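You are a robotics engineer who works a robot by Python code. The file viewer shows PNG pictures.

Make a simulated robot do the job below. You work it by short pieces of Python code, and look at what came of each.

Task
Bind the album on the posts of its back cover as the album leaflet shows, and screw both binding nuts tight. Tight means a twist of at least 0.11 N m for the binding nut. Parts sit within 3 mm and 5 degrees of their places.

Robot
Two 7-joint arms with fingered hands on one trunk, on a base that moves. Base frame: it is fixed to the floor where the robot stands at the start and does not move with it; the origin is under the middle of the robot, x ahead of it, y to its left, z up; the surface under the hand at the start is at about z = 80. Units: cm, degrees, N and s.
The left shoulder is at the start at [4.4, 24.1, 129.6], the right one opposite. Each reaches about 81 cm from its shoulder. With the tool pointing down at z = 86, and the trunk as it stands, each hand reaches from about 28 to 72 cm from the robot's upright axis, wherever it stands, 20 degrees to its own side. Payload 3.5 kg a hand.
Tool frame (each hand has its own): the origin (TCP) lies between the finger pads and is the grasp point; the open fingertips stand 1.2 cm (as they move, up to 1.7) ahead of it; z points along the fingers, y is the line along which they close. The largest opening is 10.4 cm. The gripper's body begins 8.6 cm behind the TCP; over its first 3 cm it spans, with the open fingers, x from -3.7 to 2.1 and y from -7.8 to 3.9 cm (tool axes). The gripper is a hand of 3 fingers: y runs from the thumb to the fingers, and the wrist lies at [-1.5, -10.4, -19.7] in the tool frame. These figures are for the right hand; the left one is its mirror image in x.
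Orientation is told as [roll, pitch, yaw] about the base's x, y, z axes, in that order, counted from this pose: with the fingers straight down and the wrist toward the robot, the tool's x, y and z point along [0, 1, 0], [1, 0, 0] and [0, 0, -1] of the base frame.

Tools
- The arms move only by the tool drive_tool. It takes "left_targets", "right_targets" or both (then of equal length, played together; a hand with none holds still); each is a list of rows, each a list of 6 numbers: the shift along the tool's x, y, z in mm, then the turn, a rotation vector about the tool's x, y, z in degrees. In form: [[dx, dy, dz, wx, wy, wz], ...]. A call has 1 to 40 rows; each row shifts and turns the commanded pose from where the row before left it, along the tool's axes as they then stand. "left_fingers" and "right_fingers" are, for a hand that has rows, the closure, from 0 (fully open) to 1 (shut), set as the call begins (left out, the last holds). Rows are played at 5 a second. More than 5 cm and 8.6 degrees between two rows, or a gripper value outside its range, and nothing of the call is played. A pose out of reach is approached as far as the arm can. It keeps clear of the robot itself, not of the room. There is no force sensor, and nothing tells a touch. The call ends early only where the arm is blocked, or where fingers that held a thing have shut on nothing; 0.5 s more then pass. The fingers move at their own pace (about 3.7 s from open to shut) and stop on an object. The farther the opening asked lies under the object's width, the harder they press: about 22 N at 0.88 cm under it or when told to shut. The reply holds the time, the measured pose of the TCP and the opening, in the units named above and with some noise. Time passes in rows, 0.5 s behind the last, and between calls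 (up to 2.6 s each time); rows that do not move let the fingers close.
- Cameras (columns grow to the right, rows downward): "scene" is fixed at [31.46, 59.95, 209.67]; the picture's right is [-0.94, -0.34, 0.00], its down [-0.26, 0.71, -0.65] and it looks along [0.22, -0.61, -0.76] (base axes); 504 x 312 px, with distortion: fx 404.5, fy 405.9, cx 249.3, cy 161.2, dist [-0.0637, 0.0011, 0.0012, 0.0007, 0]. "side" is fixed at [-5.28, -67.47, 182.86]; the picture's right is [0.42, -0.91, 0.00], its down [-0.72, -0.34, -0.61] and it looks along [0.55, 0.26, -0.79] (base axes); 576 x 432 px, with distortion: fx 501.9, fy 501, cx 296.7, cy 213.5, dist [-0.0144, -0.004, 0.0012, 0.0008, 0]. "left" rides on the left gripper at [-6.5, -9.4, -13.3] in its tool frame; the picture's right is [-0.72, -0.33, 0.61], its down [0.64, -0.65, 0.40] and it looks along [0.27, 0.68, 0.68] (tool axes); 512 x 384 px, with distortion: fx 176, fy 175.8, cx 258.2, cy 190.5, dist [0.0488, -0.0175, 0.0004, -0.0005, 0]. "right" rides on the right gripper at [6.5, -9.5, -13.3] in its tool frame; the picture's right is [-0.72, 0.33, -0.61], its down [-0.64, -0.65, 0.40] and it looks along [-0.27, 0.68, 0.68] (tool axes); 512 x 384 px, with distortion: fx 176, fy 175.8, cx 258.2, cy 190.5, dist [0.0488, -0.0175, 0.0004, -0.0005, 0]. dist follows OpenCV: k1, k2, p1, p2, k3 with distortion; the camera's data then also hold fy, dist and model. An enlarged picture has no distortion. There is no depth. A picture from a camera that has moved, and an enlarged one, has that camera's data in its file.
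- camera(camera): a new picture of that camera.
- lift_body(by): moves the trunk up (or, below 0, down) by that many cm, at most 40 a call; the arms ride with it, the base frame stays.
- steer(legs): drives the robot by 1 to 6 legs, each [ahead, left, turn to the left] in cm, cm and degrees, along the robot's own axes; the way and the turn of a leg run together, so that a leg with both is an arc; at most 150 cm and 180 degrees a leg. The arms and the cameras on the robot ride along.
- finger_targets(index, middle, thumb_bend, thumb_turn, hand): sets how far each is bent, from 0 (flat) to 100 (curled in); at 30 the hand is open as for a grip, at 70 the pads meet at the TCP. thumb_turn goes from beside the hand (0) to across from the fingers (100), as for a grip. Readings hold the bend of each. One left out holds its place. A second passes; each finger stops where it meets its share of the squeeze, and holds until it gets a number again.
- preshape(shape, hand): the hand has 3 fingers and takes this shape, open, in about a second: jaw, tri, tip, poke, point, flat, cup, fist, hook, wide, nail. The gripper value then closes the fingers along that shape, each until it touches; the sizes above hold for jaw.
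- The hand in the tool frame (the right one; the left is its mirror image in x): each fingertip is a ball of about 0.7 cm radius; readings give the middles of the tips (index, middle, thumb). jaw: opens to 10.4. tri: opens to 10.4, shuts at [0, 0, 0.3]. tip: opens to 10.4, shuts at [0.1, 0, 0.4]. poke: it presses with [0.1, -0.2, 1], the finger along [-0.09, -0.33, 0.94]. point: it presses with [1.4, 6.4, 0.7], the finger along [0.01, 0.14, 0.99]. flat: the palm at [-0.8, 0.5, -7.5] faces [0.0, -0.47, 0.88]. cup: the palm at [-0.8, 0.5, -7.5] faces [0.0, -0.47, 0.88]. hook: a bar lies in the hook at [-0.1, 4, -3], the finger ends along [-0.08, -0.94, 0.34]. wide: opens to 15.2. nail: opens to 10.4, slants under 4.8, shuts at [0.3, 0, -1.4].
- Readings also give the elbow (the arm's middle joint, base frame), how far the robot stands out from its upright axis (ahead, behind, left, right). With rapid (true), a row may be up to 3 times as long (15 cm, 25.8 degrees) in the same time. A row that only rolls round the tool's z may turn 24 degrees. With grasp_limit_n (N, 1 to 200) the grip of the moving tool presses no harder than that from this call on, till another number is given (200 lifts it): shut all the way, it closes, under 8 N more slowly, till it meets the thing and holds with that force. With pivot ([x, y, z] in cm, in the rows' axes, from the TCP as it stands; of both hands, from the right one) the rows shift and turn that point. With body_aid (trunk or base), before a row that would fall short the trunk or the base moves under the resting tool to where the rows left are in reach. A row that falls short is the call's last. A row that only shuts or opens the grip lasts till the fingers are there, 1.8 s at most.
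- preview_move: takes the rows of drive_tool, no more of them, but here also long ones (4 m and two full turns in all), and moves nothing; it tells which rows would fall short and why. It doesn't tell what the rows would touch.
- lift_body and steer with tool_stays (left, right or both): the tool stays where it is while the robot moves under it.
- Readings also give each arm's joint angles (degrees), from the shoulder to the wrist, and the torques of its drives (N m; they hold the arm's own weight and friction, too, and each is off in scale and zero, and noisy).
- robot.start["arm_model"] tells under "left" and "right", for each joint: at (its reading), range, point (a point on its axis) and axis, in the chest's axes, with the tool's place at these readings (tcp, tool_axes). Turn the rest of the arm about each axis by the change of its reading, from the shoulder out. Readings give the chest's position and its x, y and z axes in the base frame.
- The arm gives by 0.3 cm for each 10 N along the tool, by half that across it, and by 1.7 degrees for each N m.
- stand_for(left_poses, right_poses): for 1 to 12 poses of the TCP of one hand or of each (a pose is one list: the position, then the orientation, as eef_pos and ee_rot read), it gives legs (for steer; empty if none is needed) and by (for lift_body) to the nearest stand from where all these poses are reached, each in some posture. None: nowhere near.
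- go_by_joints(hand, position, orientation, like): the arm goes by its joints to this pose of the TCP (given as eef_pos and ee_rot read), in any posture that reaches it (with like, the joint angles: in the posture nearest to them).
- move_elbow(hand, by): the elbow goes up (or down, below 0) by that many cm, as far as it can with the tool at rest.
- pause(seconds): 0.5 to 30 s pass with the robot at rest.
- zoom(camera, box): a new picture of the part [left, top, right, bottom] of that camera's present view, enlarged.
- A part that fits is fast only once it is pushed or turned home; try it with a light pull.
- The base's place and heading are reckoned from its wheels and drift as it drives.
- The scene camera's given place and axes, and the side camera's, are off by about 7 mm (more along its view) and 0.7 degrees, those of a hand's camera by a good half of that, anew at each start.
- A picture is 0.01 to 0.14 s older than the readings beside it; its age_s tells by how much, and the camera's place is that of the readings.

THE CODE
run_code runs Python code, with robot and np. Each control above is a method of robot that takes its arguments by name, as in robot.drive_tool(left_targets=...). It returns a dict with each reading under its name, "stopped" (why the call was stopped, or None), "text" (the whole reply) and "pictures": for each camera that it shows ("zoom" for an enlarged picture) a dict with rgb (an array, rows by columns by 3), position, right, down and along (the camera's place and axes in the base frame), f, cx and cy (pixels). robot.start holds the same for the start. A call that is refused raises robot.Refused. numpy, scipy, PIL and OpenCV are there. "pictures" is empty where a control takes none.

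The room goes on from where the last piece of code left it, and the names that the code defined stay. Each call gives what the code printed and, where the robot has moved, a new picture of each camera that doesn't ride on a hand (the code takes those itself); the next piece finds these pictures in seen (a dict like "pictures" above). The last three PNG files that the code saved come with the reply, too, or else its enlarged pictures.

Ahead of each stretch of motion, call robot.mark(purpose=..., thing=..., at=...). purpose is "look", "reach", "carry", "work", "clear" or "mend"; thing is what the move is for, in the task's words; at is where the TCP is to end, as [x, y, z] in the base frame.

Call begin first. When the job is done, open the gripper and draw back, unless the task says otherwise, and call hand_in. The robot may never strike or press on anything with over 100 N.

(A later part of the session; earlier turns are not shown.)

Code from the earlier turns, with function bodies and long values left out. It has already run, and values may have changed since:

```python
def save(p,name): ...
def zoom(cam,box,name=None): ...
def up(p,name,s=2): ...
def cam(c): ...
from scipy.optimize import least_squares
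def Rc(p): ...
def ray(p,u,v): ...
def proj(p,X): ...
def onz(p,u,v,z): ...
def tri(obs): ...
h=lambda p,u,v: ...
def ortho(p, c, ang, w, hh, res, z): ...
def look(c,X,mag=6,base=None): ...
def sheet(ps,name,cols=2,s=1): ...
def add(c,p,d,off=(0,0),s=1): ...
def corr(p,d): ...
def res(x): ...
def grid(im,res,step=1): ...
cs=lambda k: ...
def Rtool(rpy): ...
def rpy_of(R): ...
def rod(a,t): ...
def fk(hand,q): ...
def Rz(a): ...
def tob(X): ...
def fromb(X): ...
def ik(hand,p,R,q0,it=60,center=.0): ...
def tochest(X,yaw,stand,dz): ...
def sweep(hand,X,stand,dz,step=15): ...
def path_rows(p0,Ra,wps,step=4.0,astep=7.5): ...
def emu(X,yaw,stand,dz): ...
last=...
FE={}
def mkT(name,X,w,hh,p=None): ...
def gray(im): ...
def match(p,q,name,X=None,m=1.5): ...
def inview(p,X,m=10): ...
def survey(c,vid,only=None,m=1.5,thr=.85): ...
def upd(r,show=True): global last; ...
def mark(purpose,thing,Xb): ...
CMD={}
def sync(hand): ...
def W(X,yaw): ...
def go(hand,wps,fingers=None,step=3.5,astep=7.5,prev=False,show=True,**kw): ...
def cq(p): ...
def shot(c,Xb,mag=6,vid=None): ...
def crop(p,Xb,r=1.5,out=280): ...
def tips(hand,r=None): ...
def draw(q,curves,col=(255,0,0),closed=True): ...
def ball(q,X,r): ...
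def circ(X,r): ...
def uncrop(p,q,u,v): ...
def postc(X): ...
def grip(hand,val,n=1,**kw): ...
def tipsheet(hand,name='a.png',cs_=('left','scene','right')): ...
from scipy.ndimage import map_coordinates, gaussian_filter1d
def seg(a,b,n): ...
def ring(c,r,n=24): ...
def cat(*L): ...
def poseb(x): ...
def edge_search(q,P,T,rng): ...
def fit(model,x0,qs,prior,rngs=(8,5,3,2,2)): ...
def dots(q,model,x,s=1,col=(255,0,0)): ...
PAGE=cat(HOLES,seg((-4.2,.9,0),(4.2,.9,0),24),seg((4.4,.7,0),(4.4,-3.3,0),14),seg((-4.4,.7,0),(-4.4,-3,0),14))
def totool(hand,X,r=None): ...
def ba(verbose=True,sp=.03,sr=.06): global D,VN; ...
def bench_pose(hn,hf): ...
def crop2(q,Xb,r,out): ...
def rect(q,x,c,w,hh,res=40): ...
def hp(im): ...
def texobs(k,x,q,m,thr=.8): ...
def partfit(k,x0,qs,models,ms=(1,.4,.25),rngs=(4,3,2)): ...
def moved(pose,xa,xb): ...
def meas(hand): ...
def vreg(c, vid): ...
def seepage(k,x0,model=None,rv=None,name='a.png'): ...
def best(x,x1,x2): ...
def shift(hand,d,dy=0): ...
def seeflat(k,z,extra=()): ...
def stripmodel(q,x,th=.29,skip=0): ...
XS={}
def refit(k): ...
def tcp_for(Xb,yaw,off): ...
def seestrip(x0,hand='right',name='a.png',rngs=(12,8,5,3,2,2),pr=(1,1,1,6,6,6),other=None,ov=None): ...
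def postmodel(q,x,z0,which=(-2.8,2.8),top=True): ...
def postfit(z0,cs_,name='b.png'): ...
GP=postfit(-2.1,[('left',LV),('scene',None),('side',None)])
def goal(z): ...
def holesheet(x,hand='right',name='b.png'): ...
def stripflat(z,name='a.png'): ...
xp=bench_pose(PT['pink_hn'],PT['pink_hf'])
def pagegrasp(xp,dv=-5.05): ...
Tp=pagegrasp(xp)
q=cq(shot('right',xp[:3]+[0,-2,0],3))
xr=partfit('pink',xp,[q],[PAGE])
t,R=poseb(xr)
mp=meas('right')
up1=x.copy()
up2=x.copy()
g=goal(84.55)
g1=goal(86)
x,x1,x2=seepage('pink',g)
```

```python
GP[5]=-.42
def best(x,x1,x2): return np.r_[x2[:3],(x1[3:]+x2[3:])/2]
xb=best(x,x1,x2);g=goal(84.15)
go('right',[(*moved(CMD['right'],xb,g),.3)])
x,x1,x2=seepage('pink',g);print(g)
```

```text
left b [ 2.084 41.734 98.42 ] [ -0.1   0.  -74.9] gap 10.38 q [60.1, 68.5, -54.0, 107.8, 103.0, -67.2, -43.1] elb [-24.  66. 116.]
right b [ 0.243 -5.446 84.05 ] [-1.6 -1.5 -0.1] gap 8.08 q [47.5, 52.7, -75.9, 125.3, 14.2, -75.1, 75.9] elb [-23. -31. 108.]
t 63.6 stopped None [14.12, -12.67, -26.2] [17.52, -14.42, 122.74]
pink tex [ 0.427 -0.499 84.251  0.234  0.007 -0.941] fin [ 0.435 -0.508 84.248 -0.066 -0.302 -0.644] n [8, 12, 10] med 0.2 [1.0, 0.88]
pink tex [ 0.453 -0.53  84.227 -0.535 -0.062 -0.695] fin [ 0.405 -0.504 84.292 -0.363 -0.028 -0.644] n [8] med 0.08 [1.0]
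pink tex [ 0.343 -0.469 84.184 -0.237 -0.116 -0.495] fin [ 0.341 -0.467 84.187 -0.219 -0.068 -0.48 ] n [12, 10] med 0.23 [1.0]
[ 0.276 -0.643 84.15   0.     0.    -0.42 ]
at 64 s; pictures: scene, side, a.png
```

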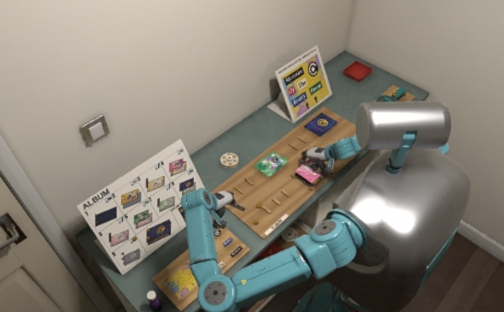

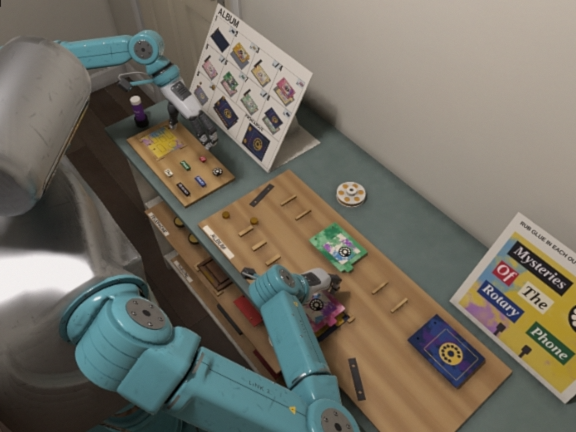

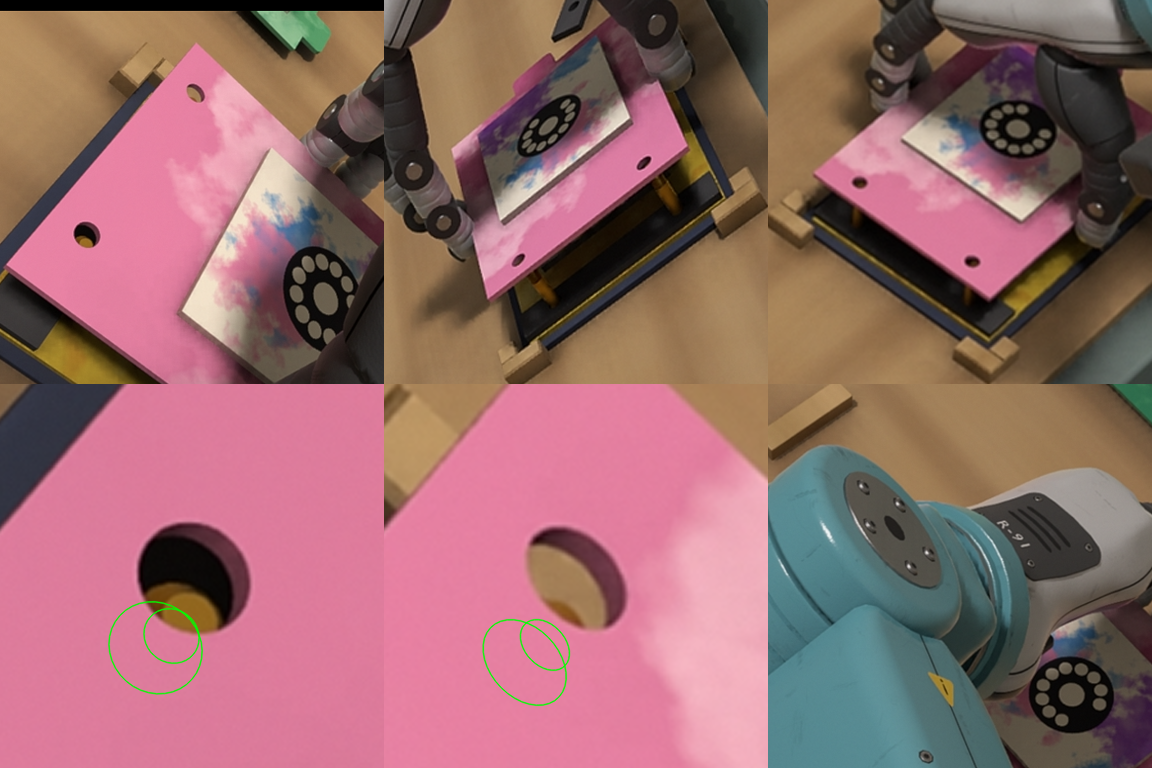

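```python
go('right',[(*shift('right',[-.06,-.17,-.03]),.5),(*shift('right',[-.06,-.17,-.2]),.18)])
g=goal(84)
x,x1,x2=seepage('pink',g);print(g)
```

```text
left b [ 2.084 41.734 98.41 ] [ -0.1   0.  -74.9] gap 10.38 q [60.1, 68.5, -54.0, 107.8, 103.0, -67.2, -43.1] elb [-24.  66. 116.]
right b [ 0.177 -5.655 83.78 ] [-1.5 -1.3 -0.1] gap 8.08 q [47.2, 53.0, -75.9, 125.3, 13.9, -74.7, 75.9] elb [-22. -32. 108.]
t 64.4 stopped None [14.12, -12.67, -26.2] [17.52, -14.42, 122.74]
pink tex [ 0.276 -0.707 83.979 -0.107 -0.196 -0.742] fin [ 0.254 -0.685 83.992  0.016 -0.768 -0.594] n [8, 12, 10] med 0.18 [1.0, 1.0]
pink tex [ 0.222 -0.695 84.052 -0.477  0.008 -0.71 ] fin [ 0.174 -0.674 84.112 -0.254 -0.076 -0.583] n [8] med 0.11 [1.0]
pink tex [ 0.236 -0.672 83.965 -0.281 -0.196 -0.519] fin [ 0.24  -0.665 83.972 -0.254 -0.194 -0.571] n [12, 10] med 0.2 [1.0]
[ 0.276 -0.643 84.     0.     0.    -0.42 ]
at 64 s; pictures: scene, side, a.png
```

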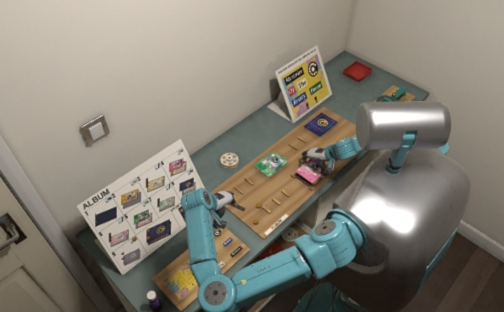

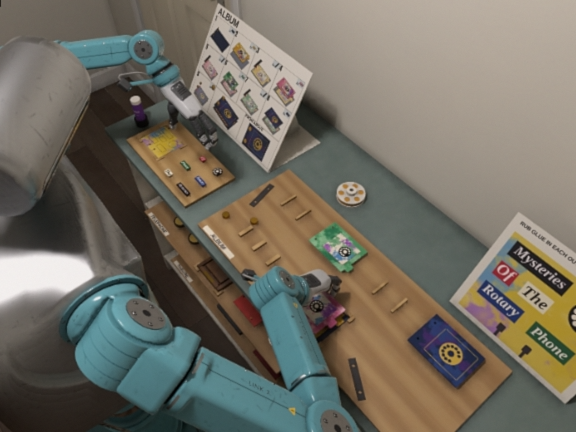

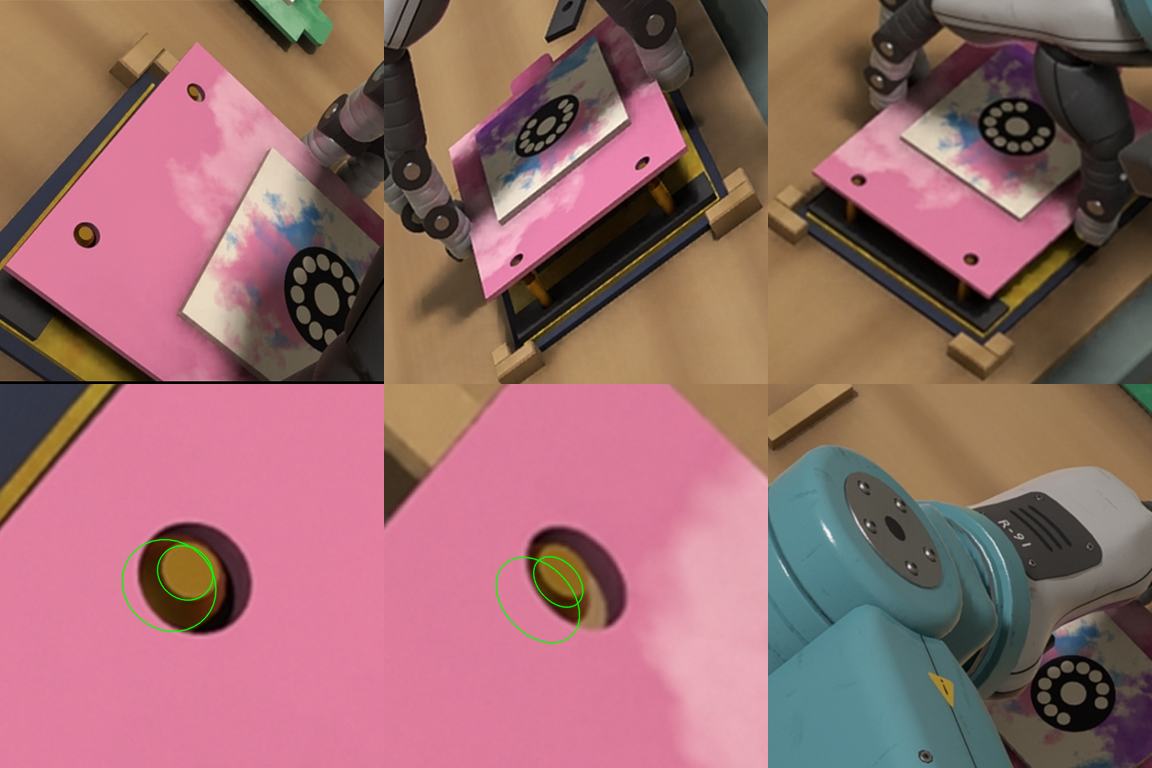

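```python
go('right',[(*shift('right',[.05,.03,-.2]),.2),(*shift('right',[.06,.03,-1.55]),.25)])
g=goal(82.42)
x,x1,x2=seepage('pink',g);print(g)
```

```text
left b [ 2.084 41.734 98.42 ] [ -0.1   0.  -74.9] gap 10.38 q [60.1, 68.5, -54.0, 107.8, 103.0, -67.2, -43.1] elb [-24.  66. 116.]
right b [ 0.183 -5.552 82.34 ] [-1.5 -1.3 -0.1] gap 8.08 q [45.6, 52.2, -76.5, 122.9, 11.9, -72.8, 76.3] elb [-23. -31. 107.]
t 66.3 stopped None [14.12, -12.67, -26.2] [17.52, -14.42, 122.74]
pink tex [ 0.33  -0.716 82.381 -0.325 -0.17  -0.64 ] fin [ 0.32  -0.707 82.392 -0.273 -0.29  -0.602] n [8, 11, 8] med 0.15 [0.94, 0.98]
pink tex [ 0.394 -0.724 82.301 -0.975 -0.25  -1.067] fin [ 0.32  -0.705 82.39  -0.415 -0.285 -0.653] n [8] med 0.09 [0.94]
pink tex [ 0.334 -0.739 82.371 -0.269 -0.04  -0.674] fin [ 0.359 -0.746 82.396 -0.017  0.263 -0.883] n [11, 8] med 0.2 [0.98]
[ 0.276 -0.643 82.42   0.     0.    -0.42 ]
at 66 s; pictures: scene, side, a.png
```

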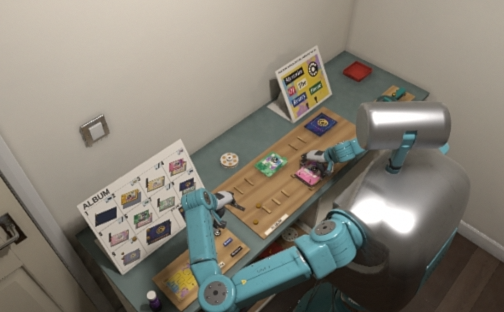

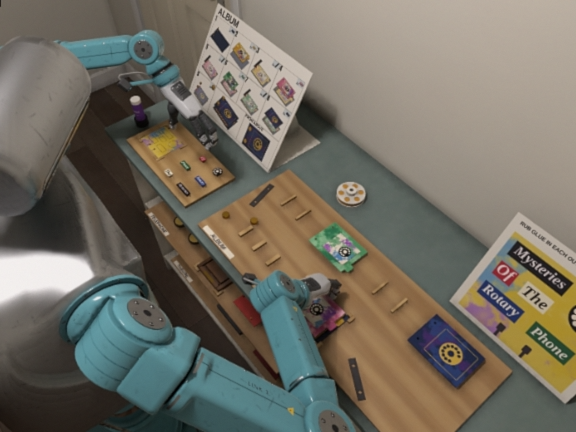

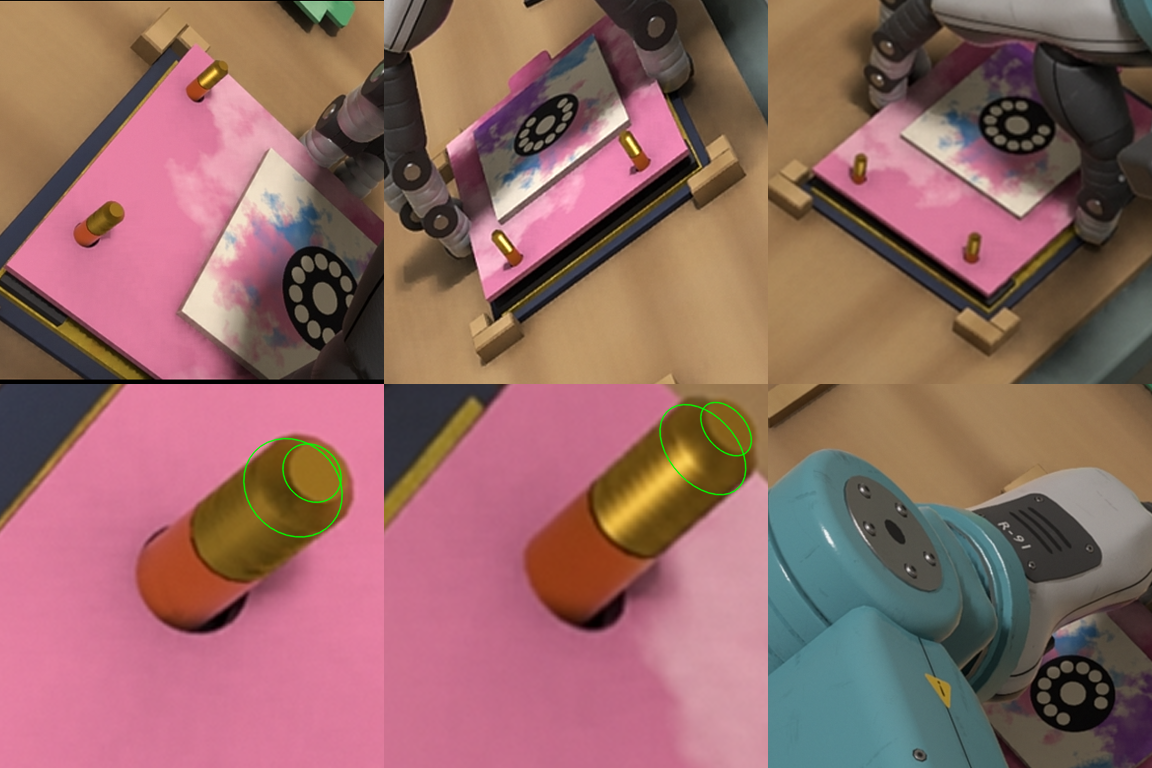

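```python
mark('clear','pink page',(-0.5,-10,87.5))
go('right',[(*shift('right',[0,0,-.06]),.03)],fingers=0,show=False)
go('right',[(*shift('right',[0,0,2.5]),1.3),((-.5,-10,87.5),-7)])
x,qs=seeflat('pink',81.9)
sheet([crop2(q,x[:3]+[0,-4,0],8,500) for q in qs[:2]],'b.png')
refit('s3');yw=XS['s3'][5]-90;T=tcp_for([*XS['s3'][:2],80.35],yw,[.25,-.1,0])
go('right',[(T+[0,0,3],yw),(T,yw),(T+[0,0,4],yw),((.6,-.4,84.4),88),((.6,-.4,81),88)],prev=True)
mark('reach','spacer strip',T)
r=upd(robot.preshape(shape='nail',hand='right'),False)
go('right',[(T+[0,0,2.5],yw)],fingers=.72,step=1.3,astep=3,grasp_limit_n=200)
print(T,last['right_fingertips'],last['right_bend'],tob(tips('right')))
q=cq(shot('right',XS['s3'][:3],3));xr,e,ok=fit([stripmodel(q,XS['s3'])],XS['s3'],[q],[1,1,.3,.1,.1,3],(12,8,5,3,2));print(xr,e,ok)
sheet([dots(q,stripmodel(q,xr),xr),cam('right')],'a.png')
```

```text
left b [ 2.066 41.725 98.42 ] [ -0.1   0.  -74.9] gap 10.38 q [60.0, 68.5, -54.0, 107.8, 103.0, -67.2, -43.2] elb [-24.  66. 116.]
right b [-0.443 -9.923 87.63 ] [ 0.   0.2 -7. ] gap 9.55 q [49.3, 61.5, -71.6, 130.8, 22.3, -76.4, 78.7] elb [-24. -34. 111.]
t 69.9 stopped None [14.12, -12.67, -26.2] [17.5, -14.42, 122.75]
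pink tex [ 0.361 -0.691 81.863 -0.127  0.088 -0.642] fin [ 0.359 -0.692 81.865 -0.111  0.09  -0.624] n [13, 13, 2] med 0.07 []
s3 [ -3.569 -23.392  81.505   0.011   0.028  59.546] 0.21291315817090306
25 every row is in reach
left b [ 2.084 41.734 98.42 ] [ -0.1   0.  -74.9] gap 10.38 q [60.1, 68.5, -54.0, 107.8, 103.0, -67.2, -43.2] elb [-24.  66. 116.]
right b [ -3.419 -23.425  83.15 ] [ -0.2   0.1 -30.5] gap 2.89 q [37.3, 76.2, -69.3, 124.8, 17.0, -68.2, 97.6] elb [-31. -38. 115.]
t 74.8 stopped None [14.12, -12.67, -26.2] [17.52, -14.42, 122.75]
[ -3.609 -23.658  80.35 ] [[0.16, 2.27, -1.37], [-0.89, -0.43, -4.66], [0.23, -2.17, -1.4]] [71.0, 93.0, 50.0, 100.0] [[ -1.377 -24.436  84.515]
 [ -4.226 -23.964  87.814]
 [ -5.167 -22.123  84.553]]
[ -3.095 -23.55   81.121   0.008   0.026  59.459] 0.08542772667229002 [np.float64(0.85)]
at 75 s; pictures: scene, side, b.png, a.png
```

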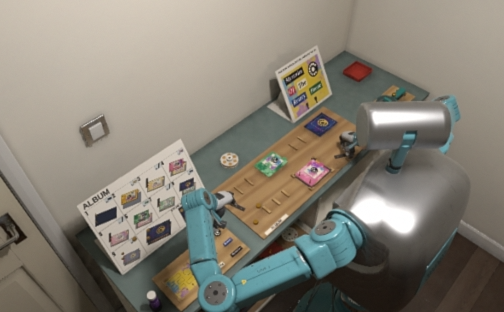

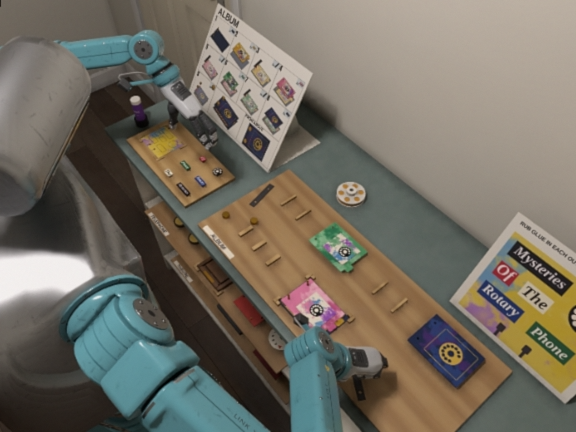

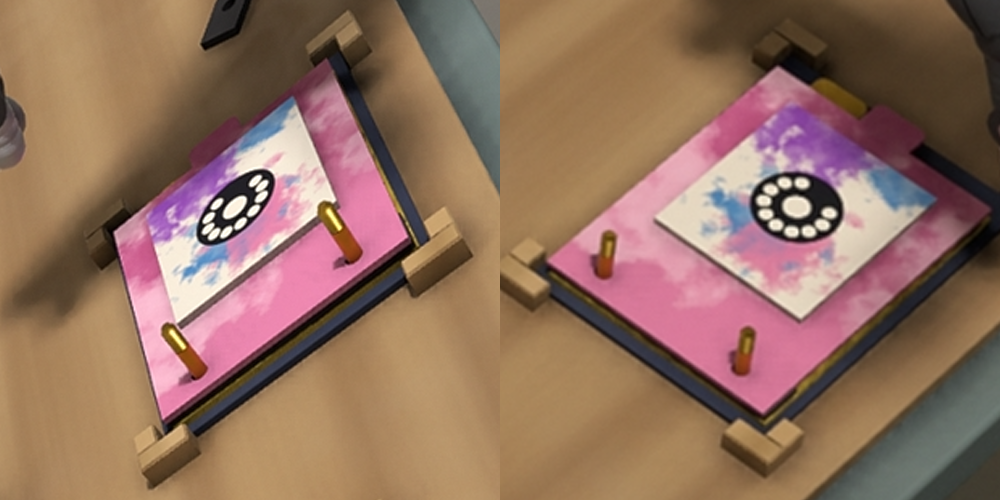

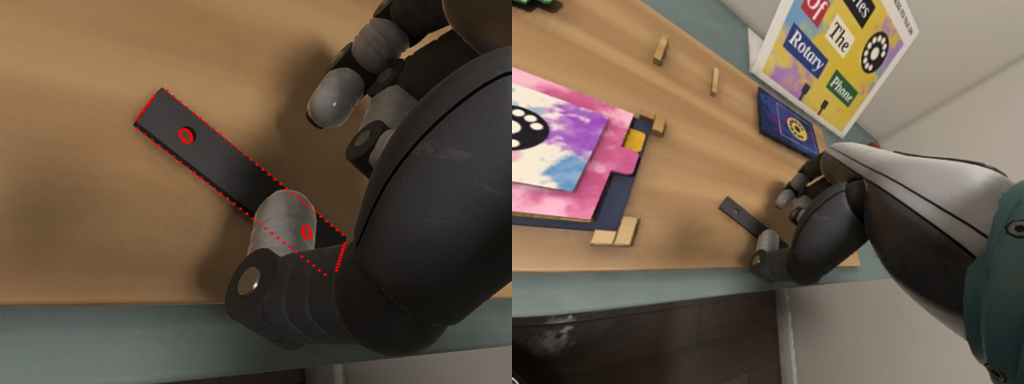

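```python
XS['s3']=xr.copy()
Tm=tcp_for([*xr[:2],xr[2]-1.0],yw,[.25,-.03,0]);d=Tm-tob(last['right_eef_pos']);print(d)
go('right',[(*shift('right',d+[0,0,1]),1.1),(*shift('right',d),.35)])
print(Tm,tob(tips('right')),last['right_fingertips'])
tipsheet('right',cs_=('left','side','right'))
```

```text
[ 0.223 -0.356 -3.029]
left b [ 2.075 41.73  98.44 ] [ -0.1   0.  -74.9] gap 10.38 q [60.1, 68.5, -53.9, 107.9, 103.1, -67.3, -43.1] elb [-23.  66. 116.]
right b [ -3.21  -23.912  80.12 ] [  0.   -0.1 -30.4] gap 2.88 q [38.3, 73.9, -73.9, 119.6, 13.5, -64.5, 99.9] elb [-30. -37. 113.]
t 76.0 stopped None [14.12, -12.67, -26.2] [17.52, -14.42, 122.7]
[ -3.196 -23.781  80.121] [[ -1.173 -24.922  81.494]
 [ -4.038 -24.458  84.779]
 [ -4.967 -22.615  81.516]] [[0.16, 2.27, -1.37], [-0.89, -0.43, -4.66], [0.23, -2.17, -1.4]]
at 76 s; pictures: scene, side, a.png
```

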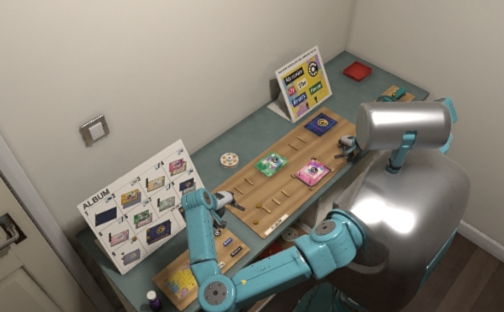

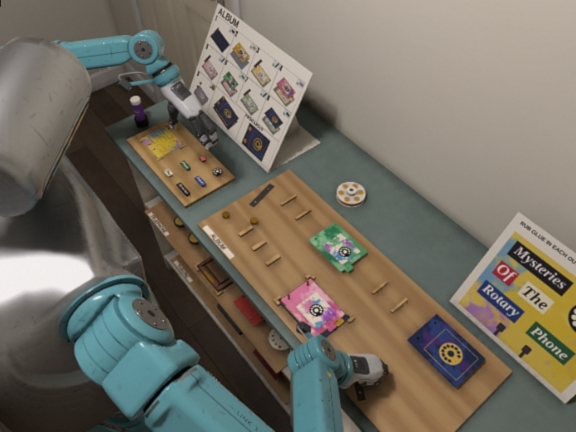

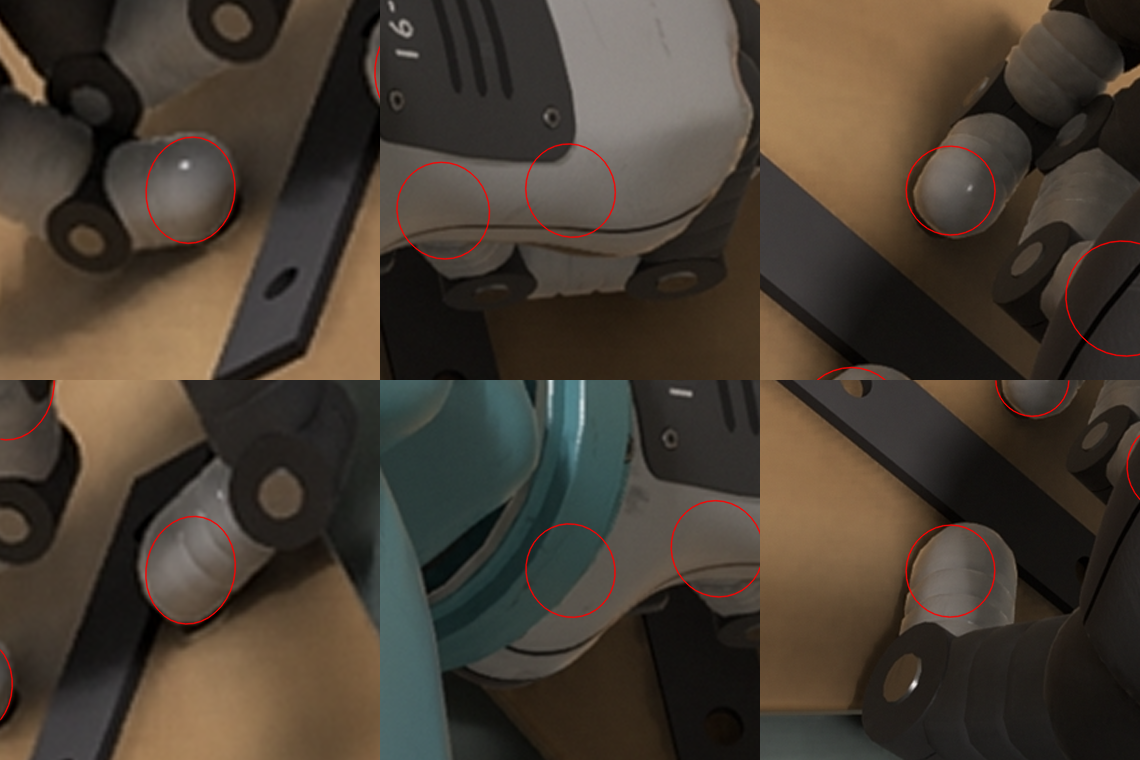

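```python
grip('right',1,grasp_limit_n=5)
if last['right_finger_gap']>.5:
    mark('carry','spacer strip',(0.6,-.4,81.5))
    go('right',[(*shift('right',[0,0,4]),.8)])
    print(last['right_fingertips'])
    x,x2=seestrip(XS['s3']+[0,0,4.1,0,0,-180])
    vreg('left','L7');LV='L7'
    GP2=postfit(-1.6,[('left',LV),('scene',None),('side',None)])
```

```text
left b [ 2.066 41.725 98.42 ] [ -0.1   0.  -74.9] gap 10.38 q [60.1, 68.5, -53.9, 107.9, 103.1, -67.3, -43.1] elb [-23.  66. 116.]
right b [ -3.237 -23.925  80.14 ] [ -0.2   0.  -30.4] gap 1.17 q [38.2, 74.0, -73.9, 119.7, 13.4, -64.6, 99.9] elb [-30. -37. 114.]
t 77.7 stopped None [14.12, -12.67, -26.2] [17.51, -14.42, 122.69]
[[0.21, 1.27, -1.35], [-0.87, -0.39, -5.11], [0.29, -1.59, -1.5]] [74.0, 95.0, 50.0, 100.0]
left b [ 2.084 41.734 98.42 ] [ -0.1   0.  -74.9] gap 10.38 q [60.1, 68.5, -53.9, 107.9, 103.1, -67.3, -43.1] elb [-23.  66. 116.]
right b [ -3.329 -23.847  83.87 ] [ -0.1   0.2 -30.5] gap 1.11 q [40.5, 78.1, -71.4, 125.7, 18.6, -67.5, 97.3] elb [-31. -38. 116.]
t 79.2 stopped None [14.12, -12.67, -26.2] [17.53, -14.43, 122.69]
[[0.21, 1.27, -1.35], [-0.84, -0.28, -5.7], [0.29, -1.59, -1.5]]
all [  -3.138  -23.525   84.951   -8.183   -3.545 -120.568] 0.38 [0.64, 0.87, 0.77]
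far [  -3.309  -23.308   85.143   -8.829   -2.664 -119.458] 0.18
left L7 [('green_D', 0.97), ('cover_D', 0.95), ('cover_a', 0.86), ('cover_c', 0.88), ('cover_d', 0.88), ('lab_m', 0.97), ('lab_l', 1.0), ('lab_r', 1.0), ('green_hn', 0.99), ('green_hf', 0.98)]
  view [-0.02  -0.04   0.023  0.037 -0.002  0.043]
posts [ 0.289 -0.657 83.854 -0.    -0.    -0.346] was [ 0.307 -0.655 83.854  0.     0.    -0.519] 0.32 [1.0, 1.0, 1.0]
at 79 s; pictures: scene, side, a.png, b.png
```

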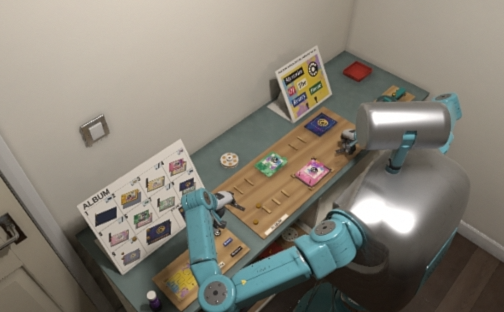

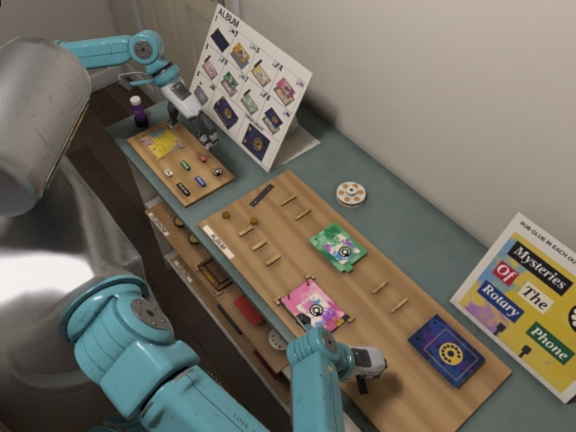

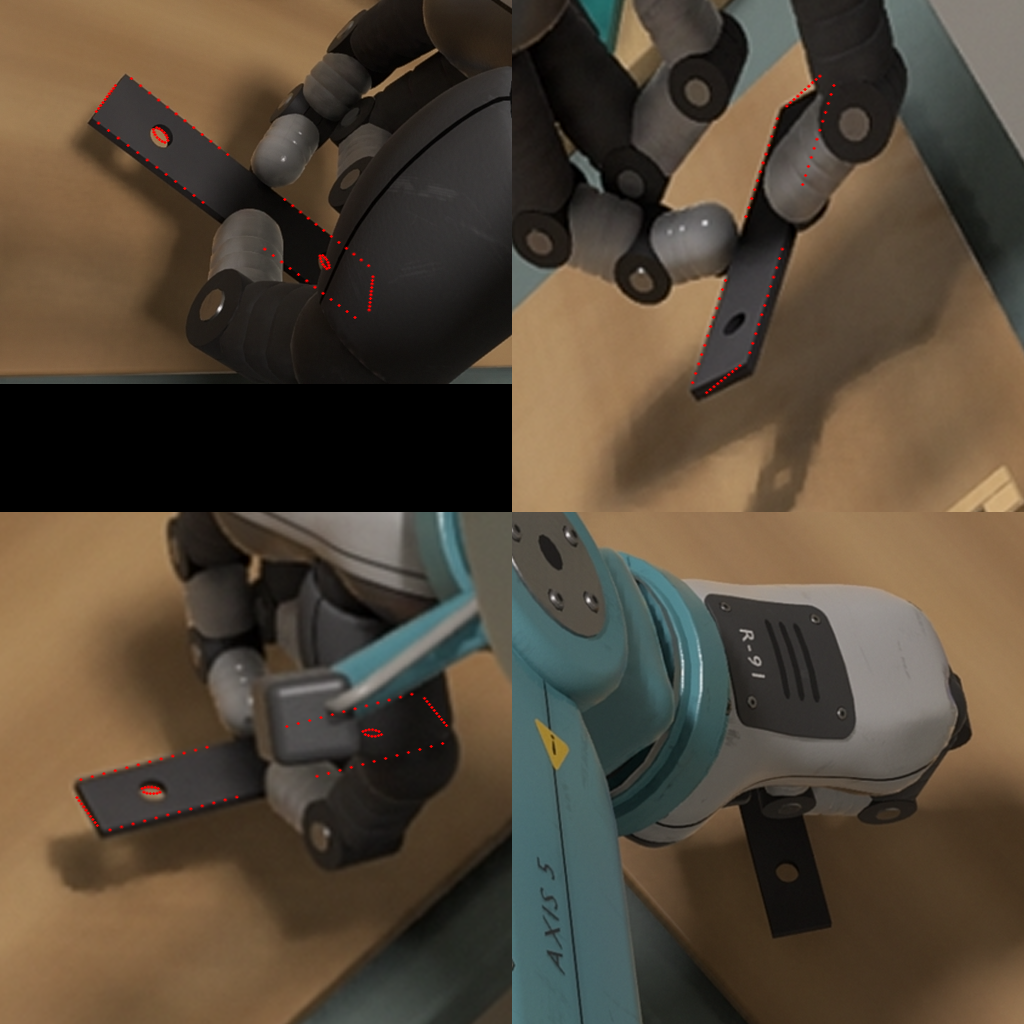

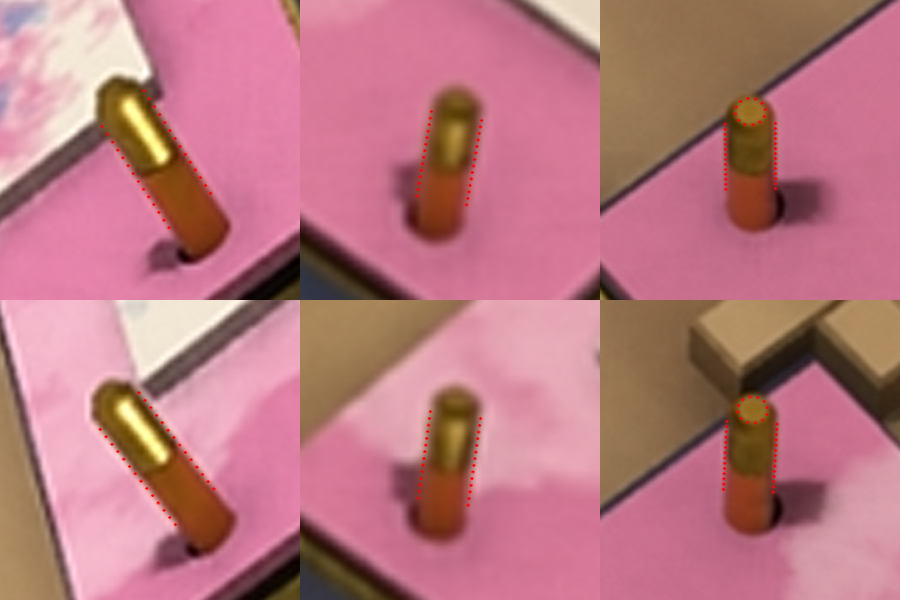

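```python
GP=GP2.copy();GP[5]=-.42
def stripmodel(q,x,th=.29,skip=0,holes=True):
    # tangents run so that outside is on the right (T x z)
    t,R=poseb(x);c=(q['position']-t)@R;L=[]
    for a,b,n,k in(((4.2,.8),(-4.2,.8),(0,1),30),((-4.2,-.8),(4.2,-.8),(0,-1),30),((4.4,-.55),(4.4,.55),(1,0),12),((-4.4,.55),(-4.4,-.55),(-1,0),12)):
        z=-th if (c[:2]-a)@n>0 else 0;P,T=seg((*a,z),(*b,z),k);m=np.abs(P[:,0])>=skip;L.append((P[m],T[m]))
    for s in(-2.8,2.8) if holes else():
        d=c[:2]-[s,0];sh=np.linalg.norm(d)/c[2]*th;d/=np.linalg.norm(d)
        if sh>.4:continue
        P,T=ring((s,0,0),.3);k=(P[:,:2]-[s,0])@d;m=np.abs(k)>sh/2+.04;P[k<0,2]=-th;L.append((P[m],-T[m]))
    return cat(*L)
def edge_pol(q,P,T,rng):
    a=proj(q,P);t=proj(q,P+.01*T)-a;t/=np.linalg.norm(t,axis=1)[:,None]+1e-9;n=np.c_[-t[:,1],t[:,0]]
    n*=np.sign(((proj(q,P+.01*np.cross(T,[0,0,1.]))-a)*n).sum(1))[:,None]
    s=np.arange(-rng-4,rng+4.01,.25);im=np.asarray(q['rgb']).astype(np.float32).max(2)
    pr=sum(map_coordinates(im,(a[:,None]+n[:,None]*s[None,:,None]+t[:,None]*o).transpose(2,0,1)[::-1],order=1,mode='nearest') for o in(-1,0,1))/3
    g=gaussian_filter1d(pr,3,axis=1,order=1)*4
    w=g*np.exp(-.5*(s/(rng*1.2))**2)*(np.abs(s)<=rng);pk=(g>=np.roll(g,1,1))&(g>=np.roll(g,-1,1));i=np.argmax(w*pk,1).clip(12,len(s)-13);k=np.arange(len(i))
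    off=s[i]+.125*(g[k,i-1]-g[k,i+1])/(g[k,i-1]-2*g[k,i]+g[k,i+1]-1e-9)
    H,W_=im.shape;ok=(g[k,i]>8)&(pr[k,i-12]<85)&(pr[k,i+12]>72)&(np.abs(off)<=rng)&(a[:,0]>4)&(a[:,0]<W_-4)&(a[:,1]>4)&(a[:,1]<H-4)
    return a+n*off[:,None],n,ok
def sfit(x0,qs,prior,rngs,holes=True,free=None):
    # free: index of a hand view that may shift a little in its picture
    x=np.r_[x0,0,0].astype(float);xs=x.copy();pr=np.r_[prior,3,3]
    for rng in rngs:
        ms=[stripmodel(q,x,skip=.9,holes=holes) for q in qs];t,R=poseb(x)
        qq=[dict(q,cx=q['cx']+x[6],cy=q['cy']+x[7]) if i==free else q for i,q in enumerate(qs)]
        E=[edge_pol(q,m[0]@R.T+t,m[1]@R.T,rng) for q,m in zip(qq,ms)]
        def f(x):
            t,R=poseb(x);return np.concatenate([(((proj(q,m[0]@R.T+t)+(x[6:8] if i==free else 0)-e)*n).sum(1))[ok] for i,(q,m,(e,n,ok)) in enumerate(zip(qs,ms,E))]+[np.repeat((x-xs)/pr/5,25)])
        s=least_squares(f,x,loss='cauchy',f_scale=max(.4,rng/5));x=s.x
    r=s.fun[:-200];return x,int((np.abs(r)<.7).sum()),float(np.median(np.abs(r))),qq,ms
def seestrip(x0,hand='right',name='a.png',ov=None,holes=True,starts=(0,-.3,.3)):
    x0=np.array(x0,float);oc='left' if hand=='right' else 'right'
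    qs=[cq(shot(hand,x0[:3],3.5)),cq(shot(oc,x0[:3],6,LV if oc=='left' else ov)),cq(shot('scene',x0[:3])),cq(shot('side',x0[:3]))]
    out=max([sfit(x0+[0,0,dz,0,0,0],qs,(1,1,1,4,5,5),(12,8,5,3,2,2),holes,0) for dz in starts],key=lambda o:o[1])
    x,n,e,qq,ms=out;print('all',x,n,round(e,2))
    x2,n,e,_,_=sfit(x[:6],qs[1:],(1,1,1,.5,5,5),(3,2,2),holes);print('far',x2[:6],n,round(e,2))
    sheet([dots(qq[0],ms[0],x)]+[dots(crop2(q,x[:3]-[0,0,.5],6,512),m,x) for q,m in zip(qs[1:],ms[1:])],name)
    return x[:6],x2[:6]
x,x2=seestrip(XS['s3']+[-.1,.1,3.8,0,0,-180])
```

```text
all [  -3.338  -23.418   84.936    2.531   -3.405 -120.486    1.933   -2.925] 154 0.09
far [  -3.339  -23.408   84.942    2.521   -3.4   -120.205] 96 0.08
at 79 s; pictures: a.png
```

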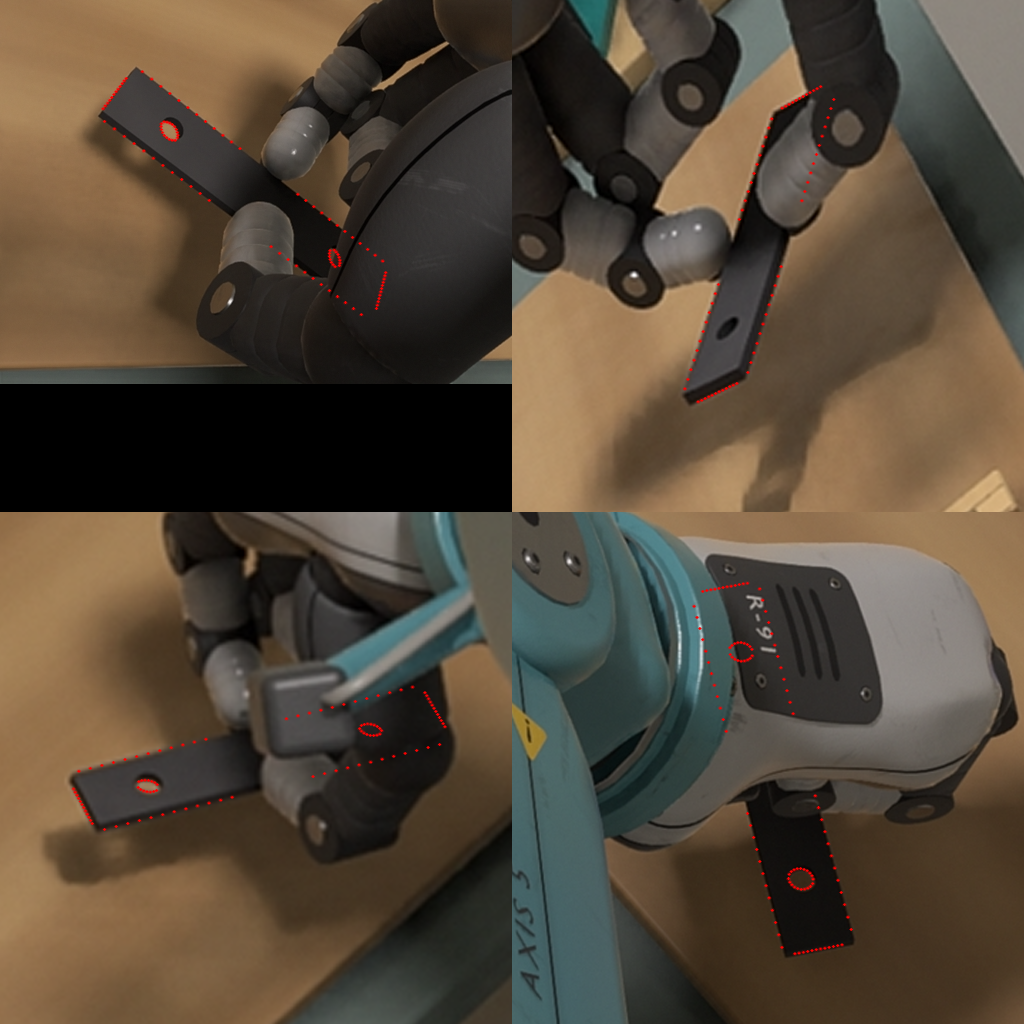

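```python
c=meas('right');g=goal(84.8);g1=goal(85.6)+[-.2,-1.5,0,0,0,-6]
go('right',[(*moved(c,x,g1),2.5),(*moved(c,x,goal(85.2)),1),(*moved(c,x,g),.25)],astep=7)
x,x2=seestrip(g);print(g)
```

```text
left b [ 2.084 41.734 98.42 ] [ -0.1   0.  -74.9] gap 10.38 q [60.1, 68.5, -54.0, 107.8, 103.0, -67.2, -43.1] elb [-23.  66. 116.]
right b [ 0.616 -0.31  83.71 ] [ 3.6  2.4 89.4] gap 1.11 q [65.9, 45.4, -82.8, 94.4, 96.9, -54.8, -51.2] elb [-17. -29. 111.]
t 83.6 stopped None [14.12, -12.67, -26.2] [17.52, -14.42, 122.74]
all [ 0.278 -0.478 84.831  0.708 -0.532 -0.553 -6.222 -3.657] 195 0.15
far [ 0.281 -0.486 84.826  0.46  -0.472 -0.776] 134 0.14
[ 0.289 -0.657 84.8    0.     0.    -0.42 ]
at 84 s; pictures: scene, side, a.png
```

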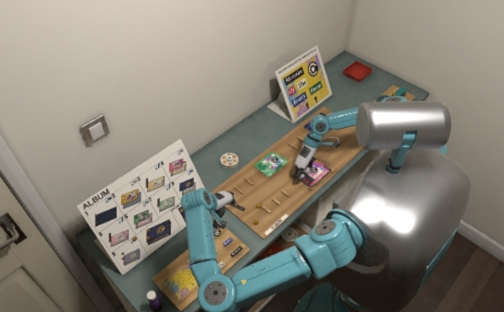

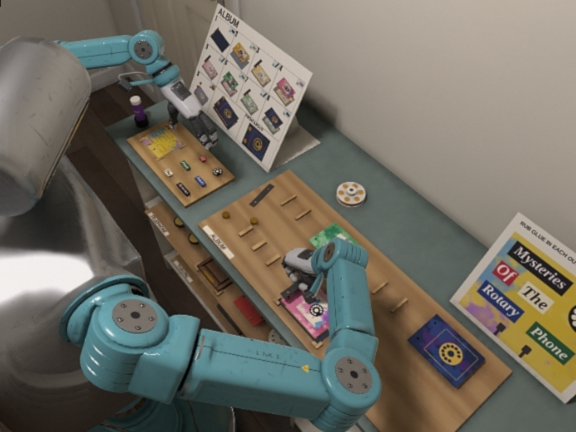

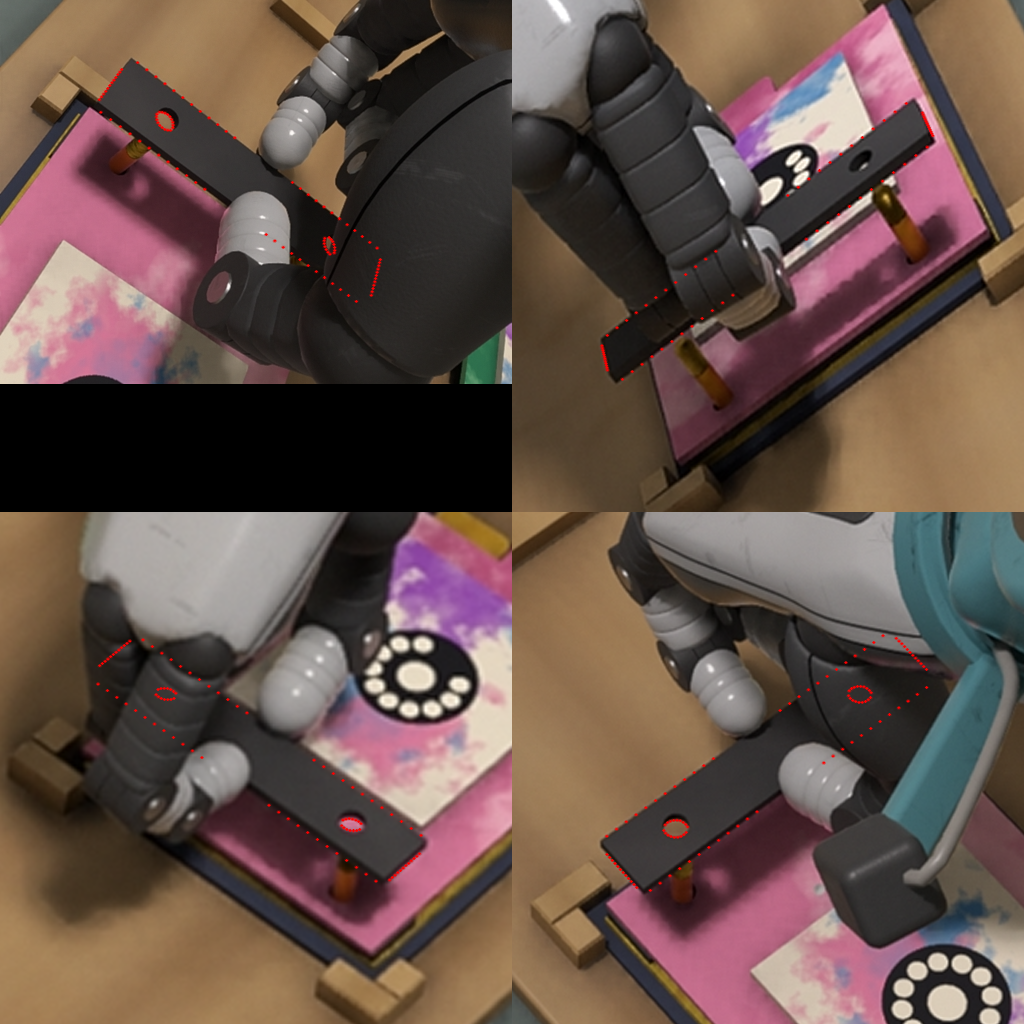

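```python
g=goal(84.2);d=g[:3]-x[:3]
go('right',[(*shift('right',d*[1,1,.5]),.5),(*shift('right',d),.2)])
x,x2=seestrip(g,holes=False,starts=(0,));print(g);holesheet(x)
```

```text
left b [ 2.084 41.734 98.42 ] [ -0.1   0.1 -74.9] gap 10.38 q [60.1, 68.5, -54.0, 107.8, 103.0, -67.2, -43.1] elb [-23.  66. 116.]
right b [ 0.711 -0.719 83.22 ] [ 3.4  2.3 89.4] gap 1.11 q [65.4, 45.3, -82.8, 93.6, 97.0, -54.5, -52.1] elb [-17. -29. 111.]
t 84.5 stopped None [14.12, -12.67, -26.2] [17.52, -14.42, 122.74]
all [ 0.328 -0.748 84.294  0.188 -0.713 -0.754 -6.244 -3.706] 140 0.1
far [ 0.33  -0.749 84.292  0.052 -0.704 -0.795] 100 0.09
[ 0.289 -0.657 84.2    0.     0.    -0.42 ]
at 84 s; pictures: scene, side, a.png, b.png
```

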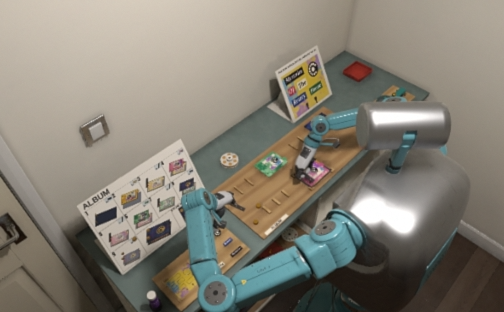

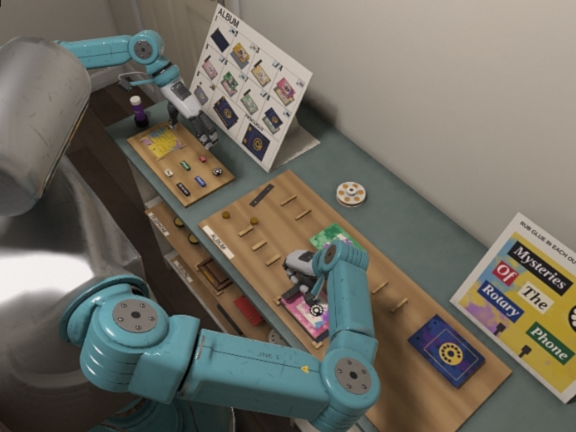

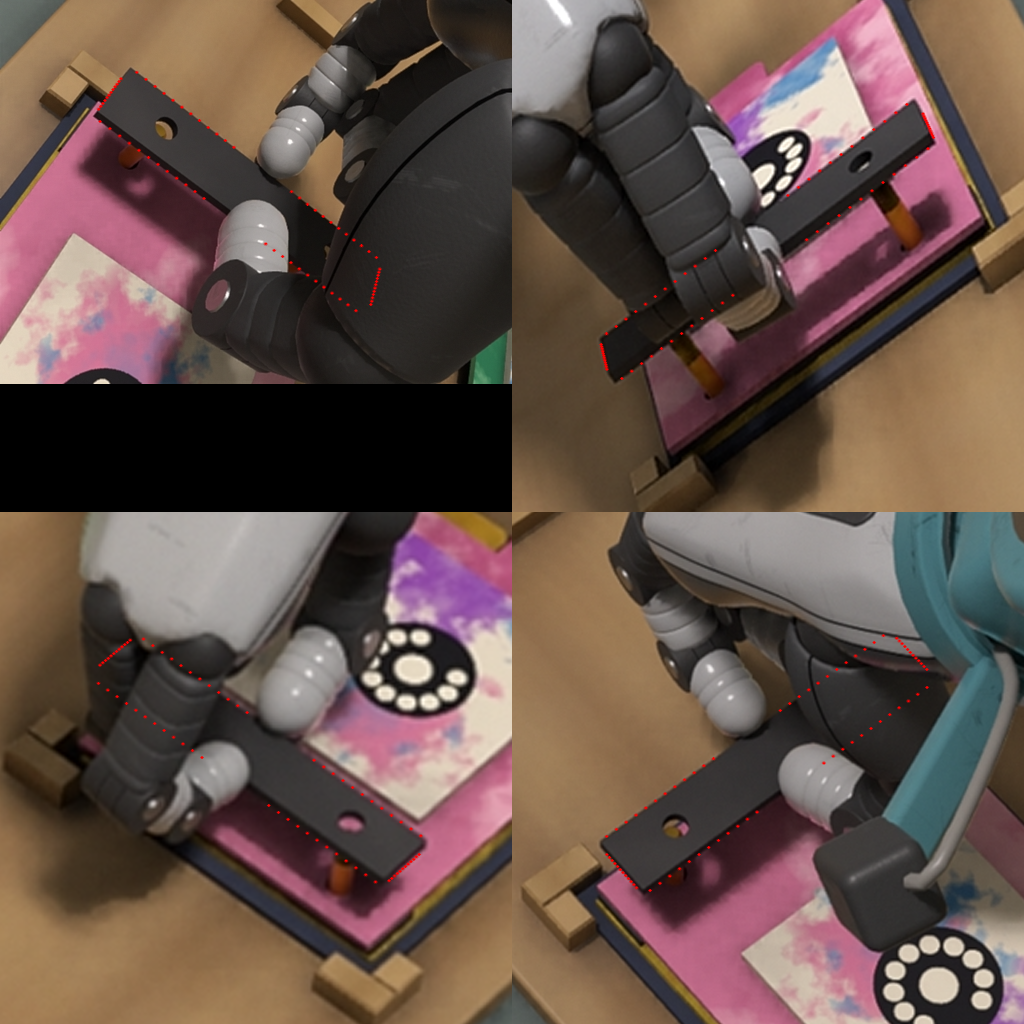

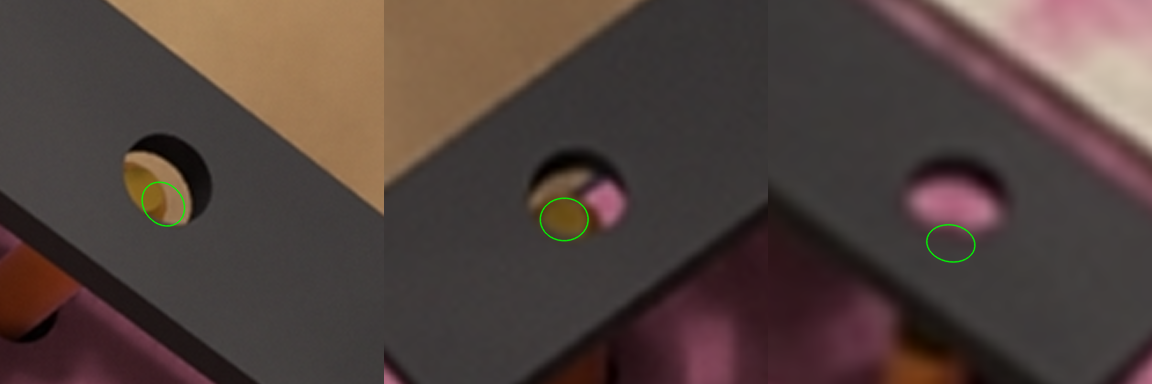

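```python
go('right',[(*shift('right',[-.08,.085,-.08],.3),.5),(*shift('right',[-.09,.085,-.65],.3),.19)])
g=goal(83.65)
x,x2=seestrip(g,holes=False,starts=(0,.3));print(g);holesheet(x)
```

```text
left b [ 2.084 41.734 98.41 ] [ -0.1   0.  -74.9] gap 10.38 q [60.1, 68.5, -54.0, 107.8, 103.0, -67.2, -43.1] elb [-23.  66. 116.]
right b [ 0.681 -0.656 82.51 ] [ 3.5  2.4 89.7] gap 1.12 q [64.6, 44.7, -82.9, 92.7, 96.9, -54.2, -53.2] elb [-16. -29. 111.]
t 85.7 stopped None [14.12, -12.67, -26.2] [17.53, -14.42, 122.74]
all [ 0.205 -0.619 83.497 -0.511 -4.763 -0.225 -3.788 -6.662] 115 0.09
far [ 0.208 -0.627 83.492 -0.538 -4.688 -0.391] 97 0.13
[ 0.289 -0.657 83.65   0.     0.    -0.42 ]
at 86 s; pictures: scene, side, a.png, b.png
```

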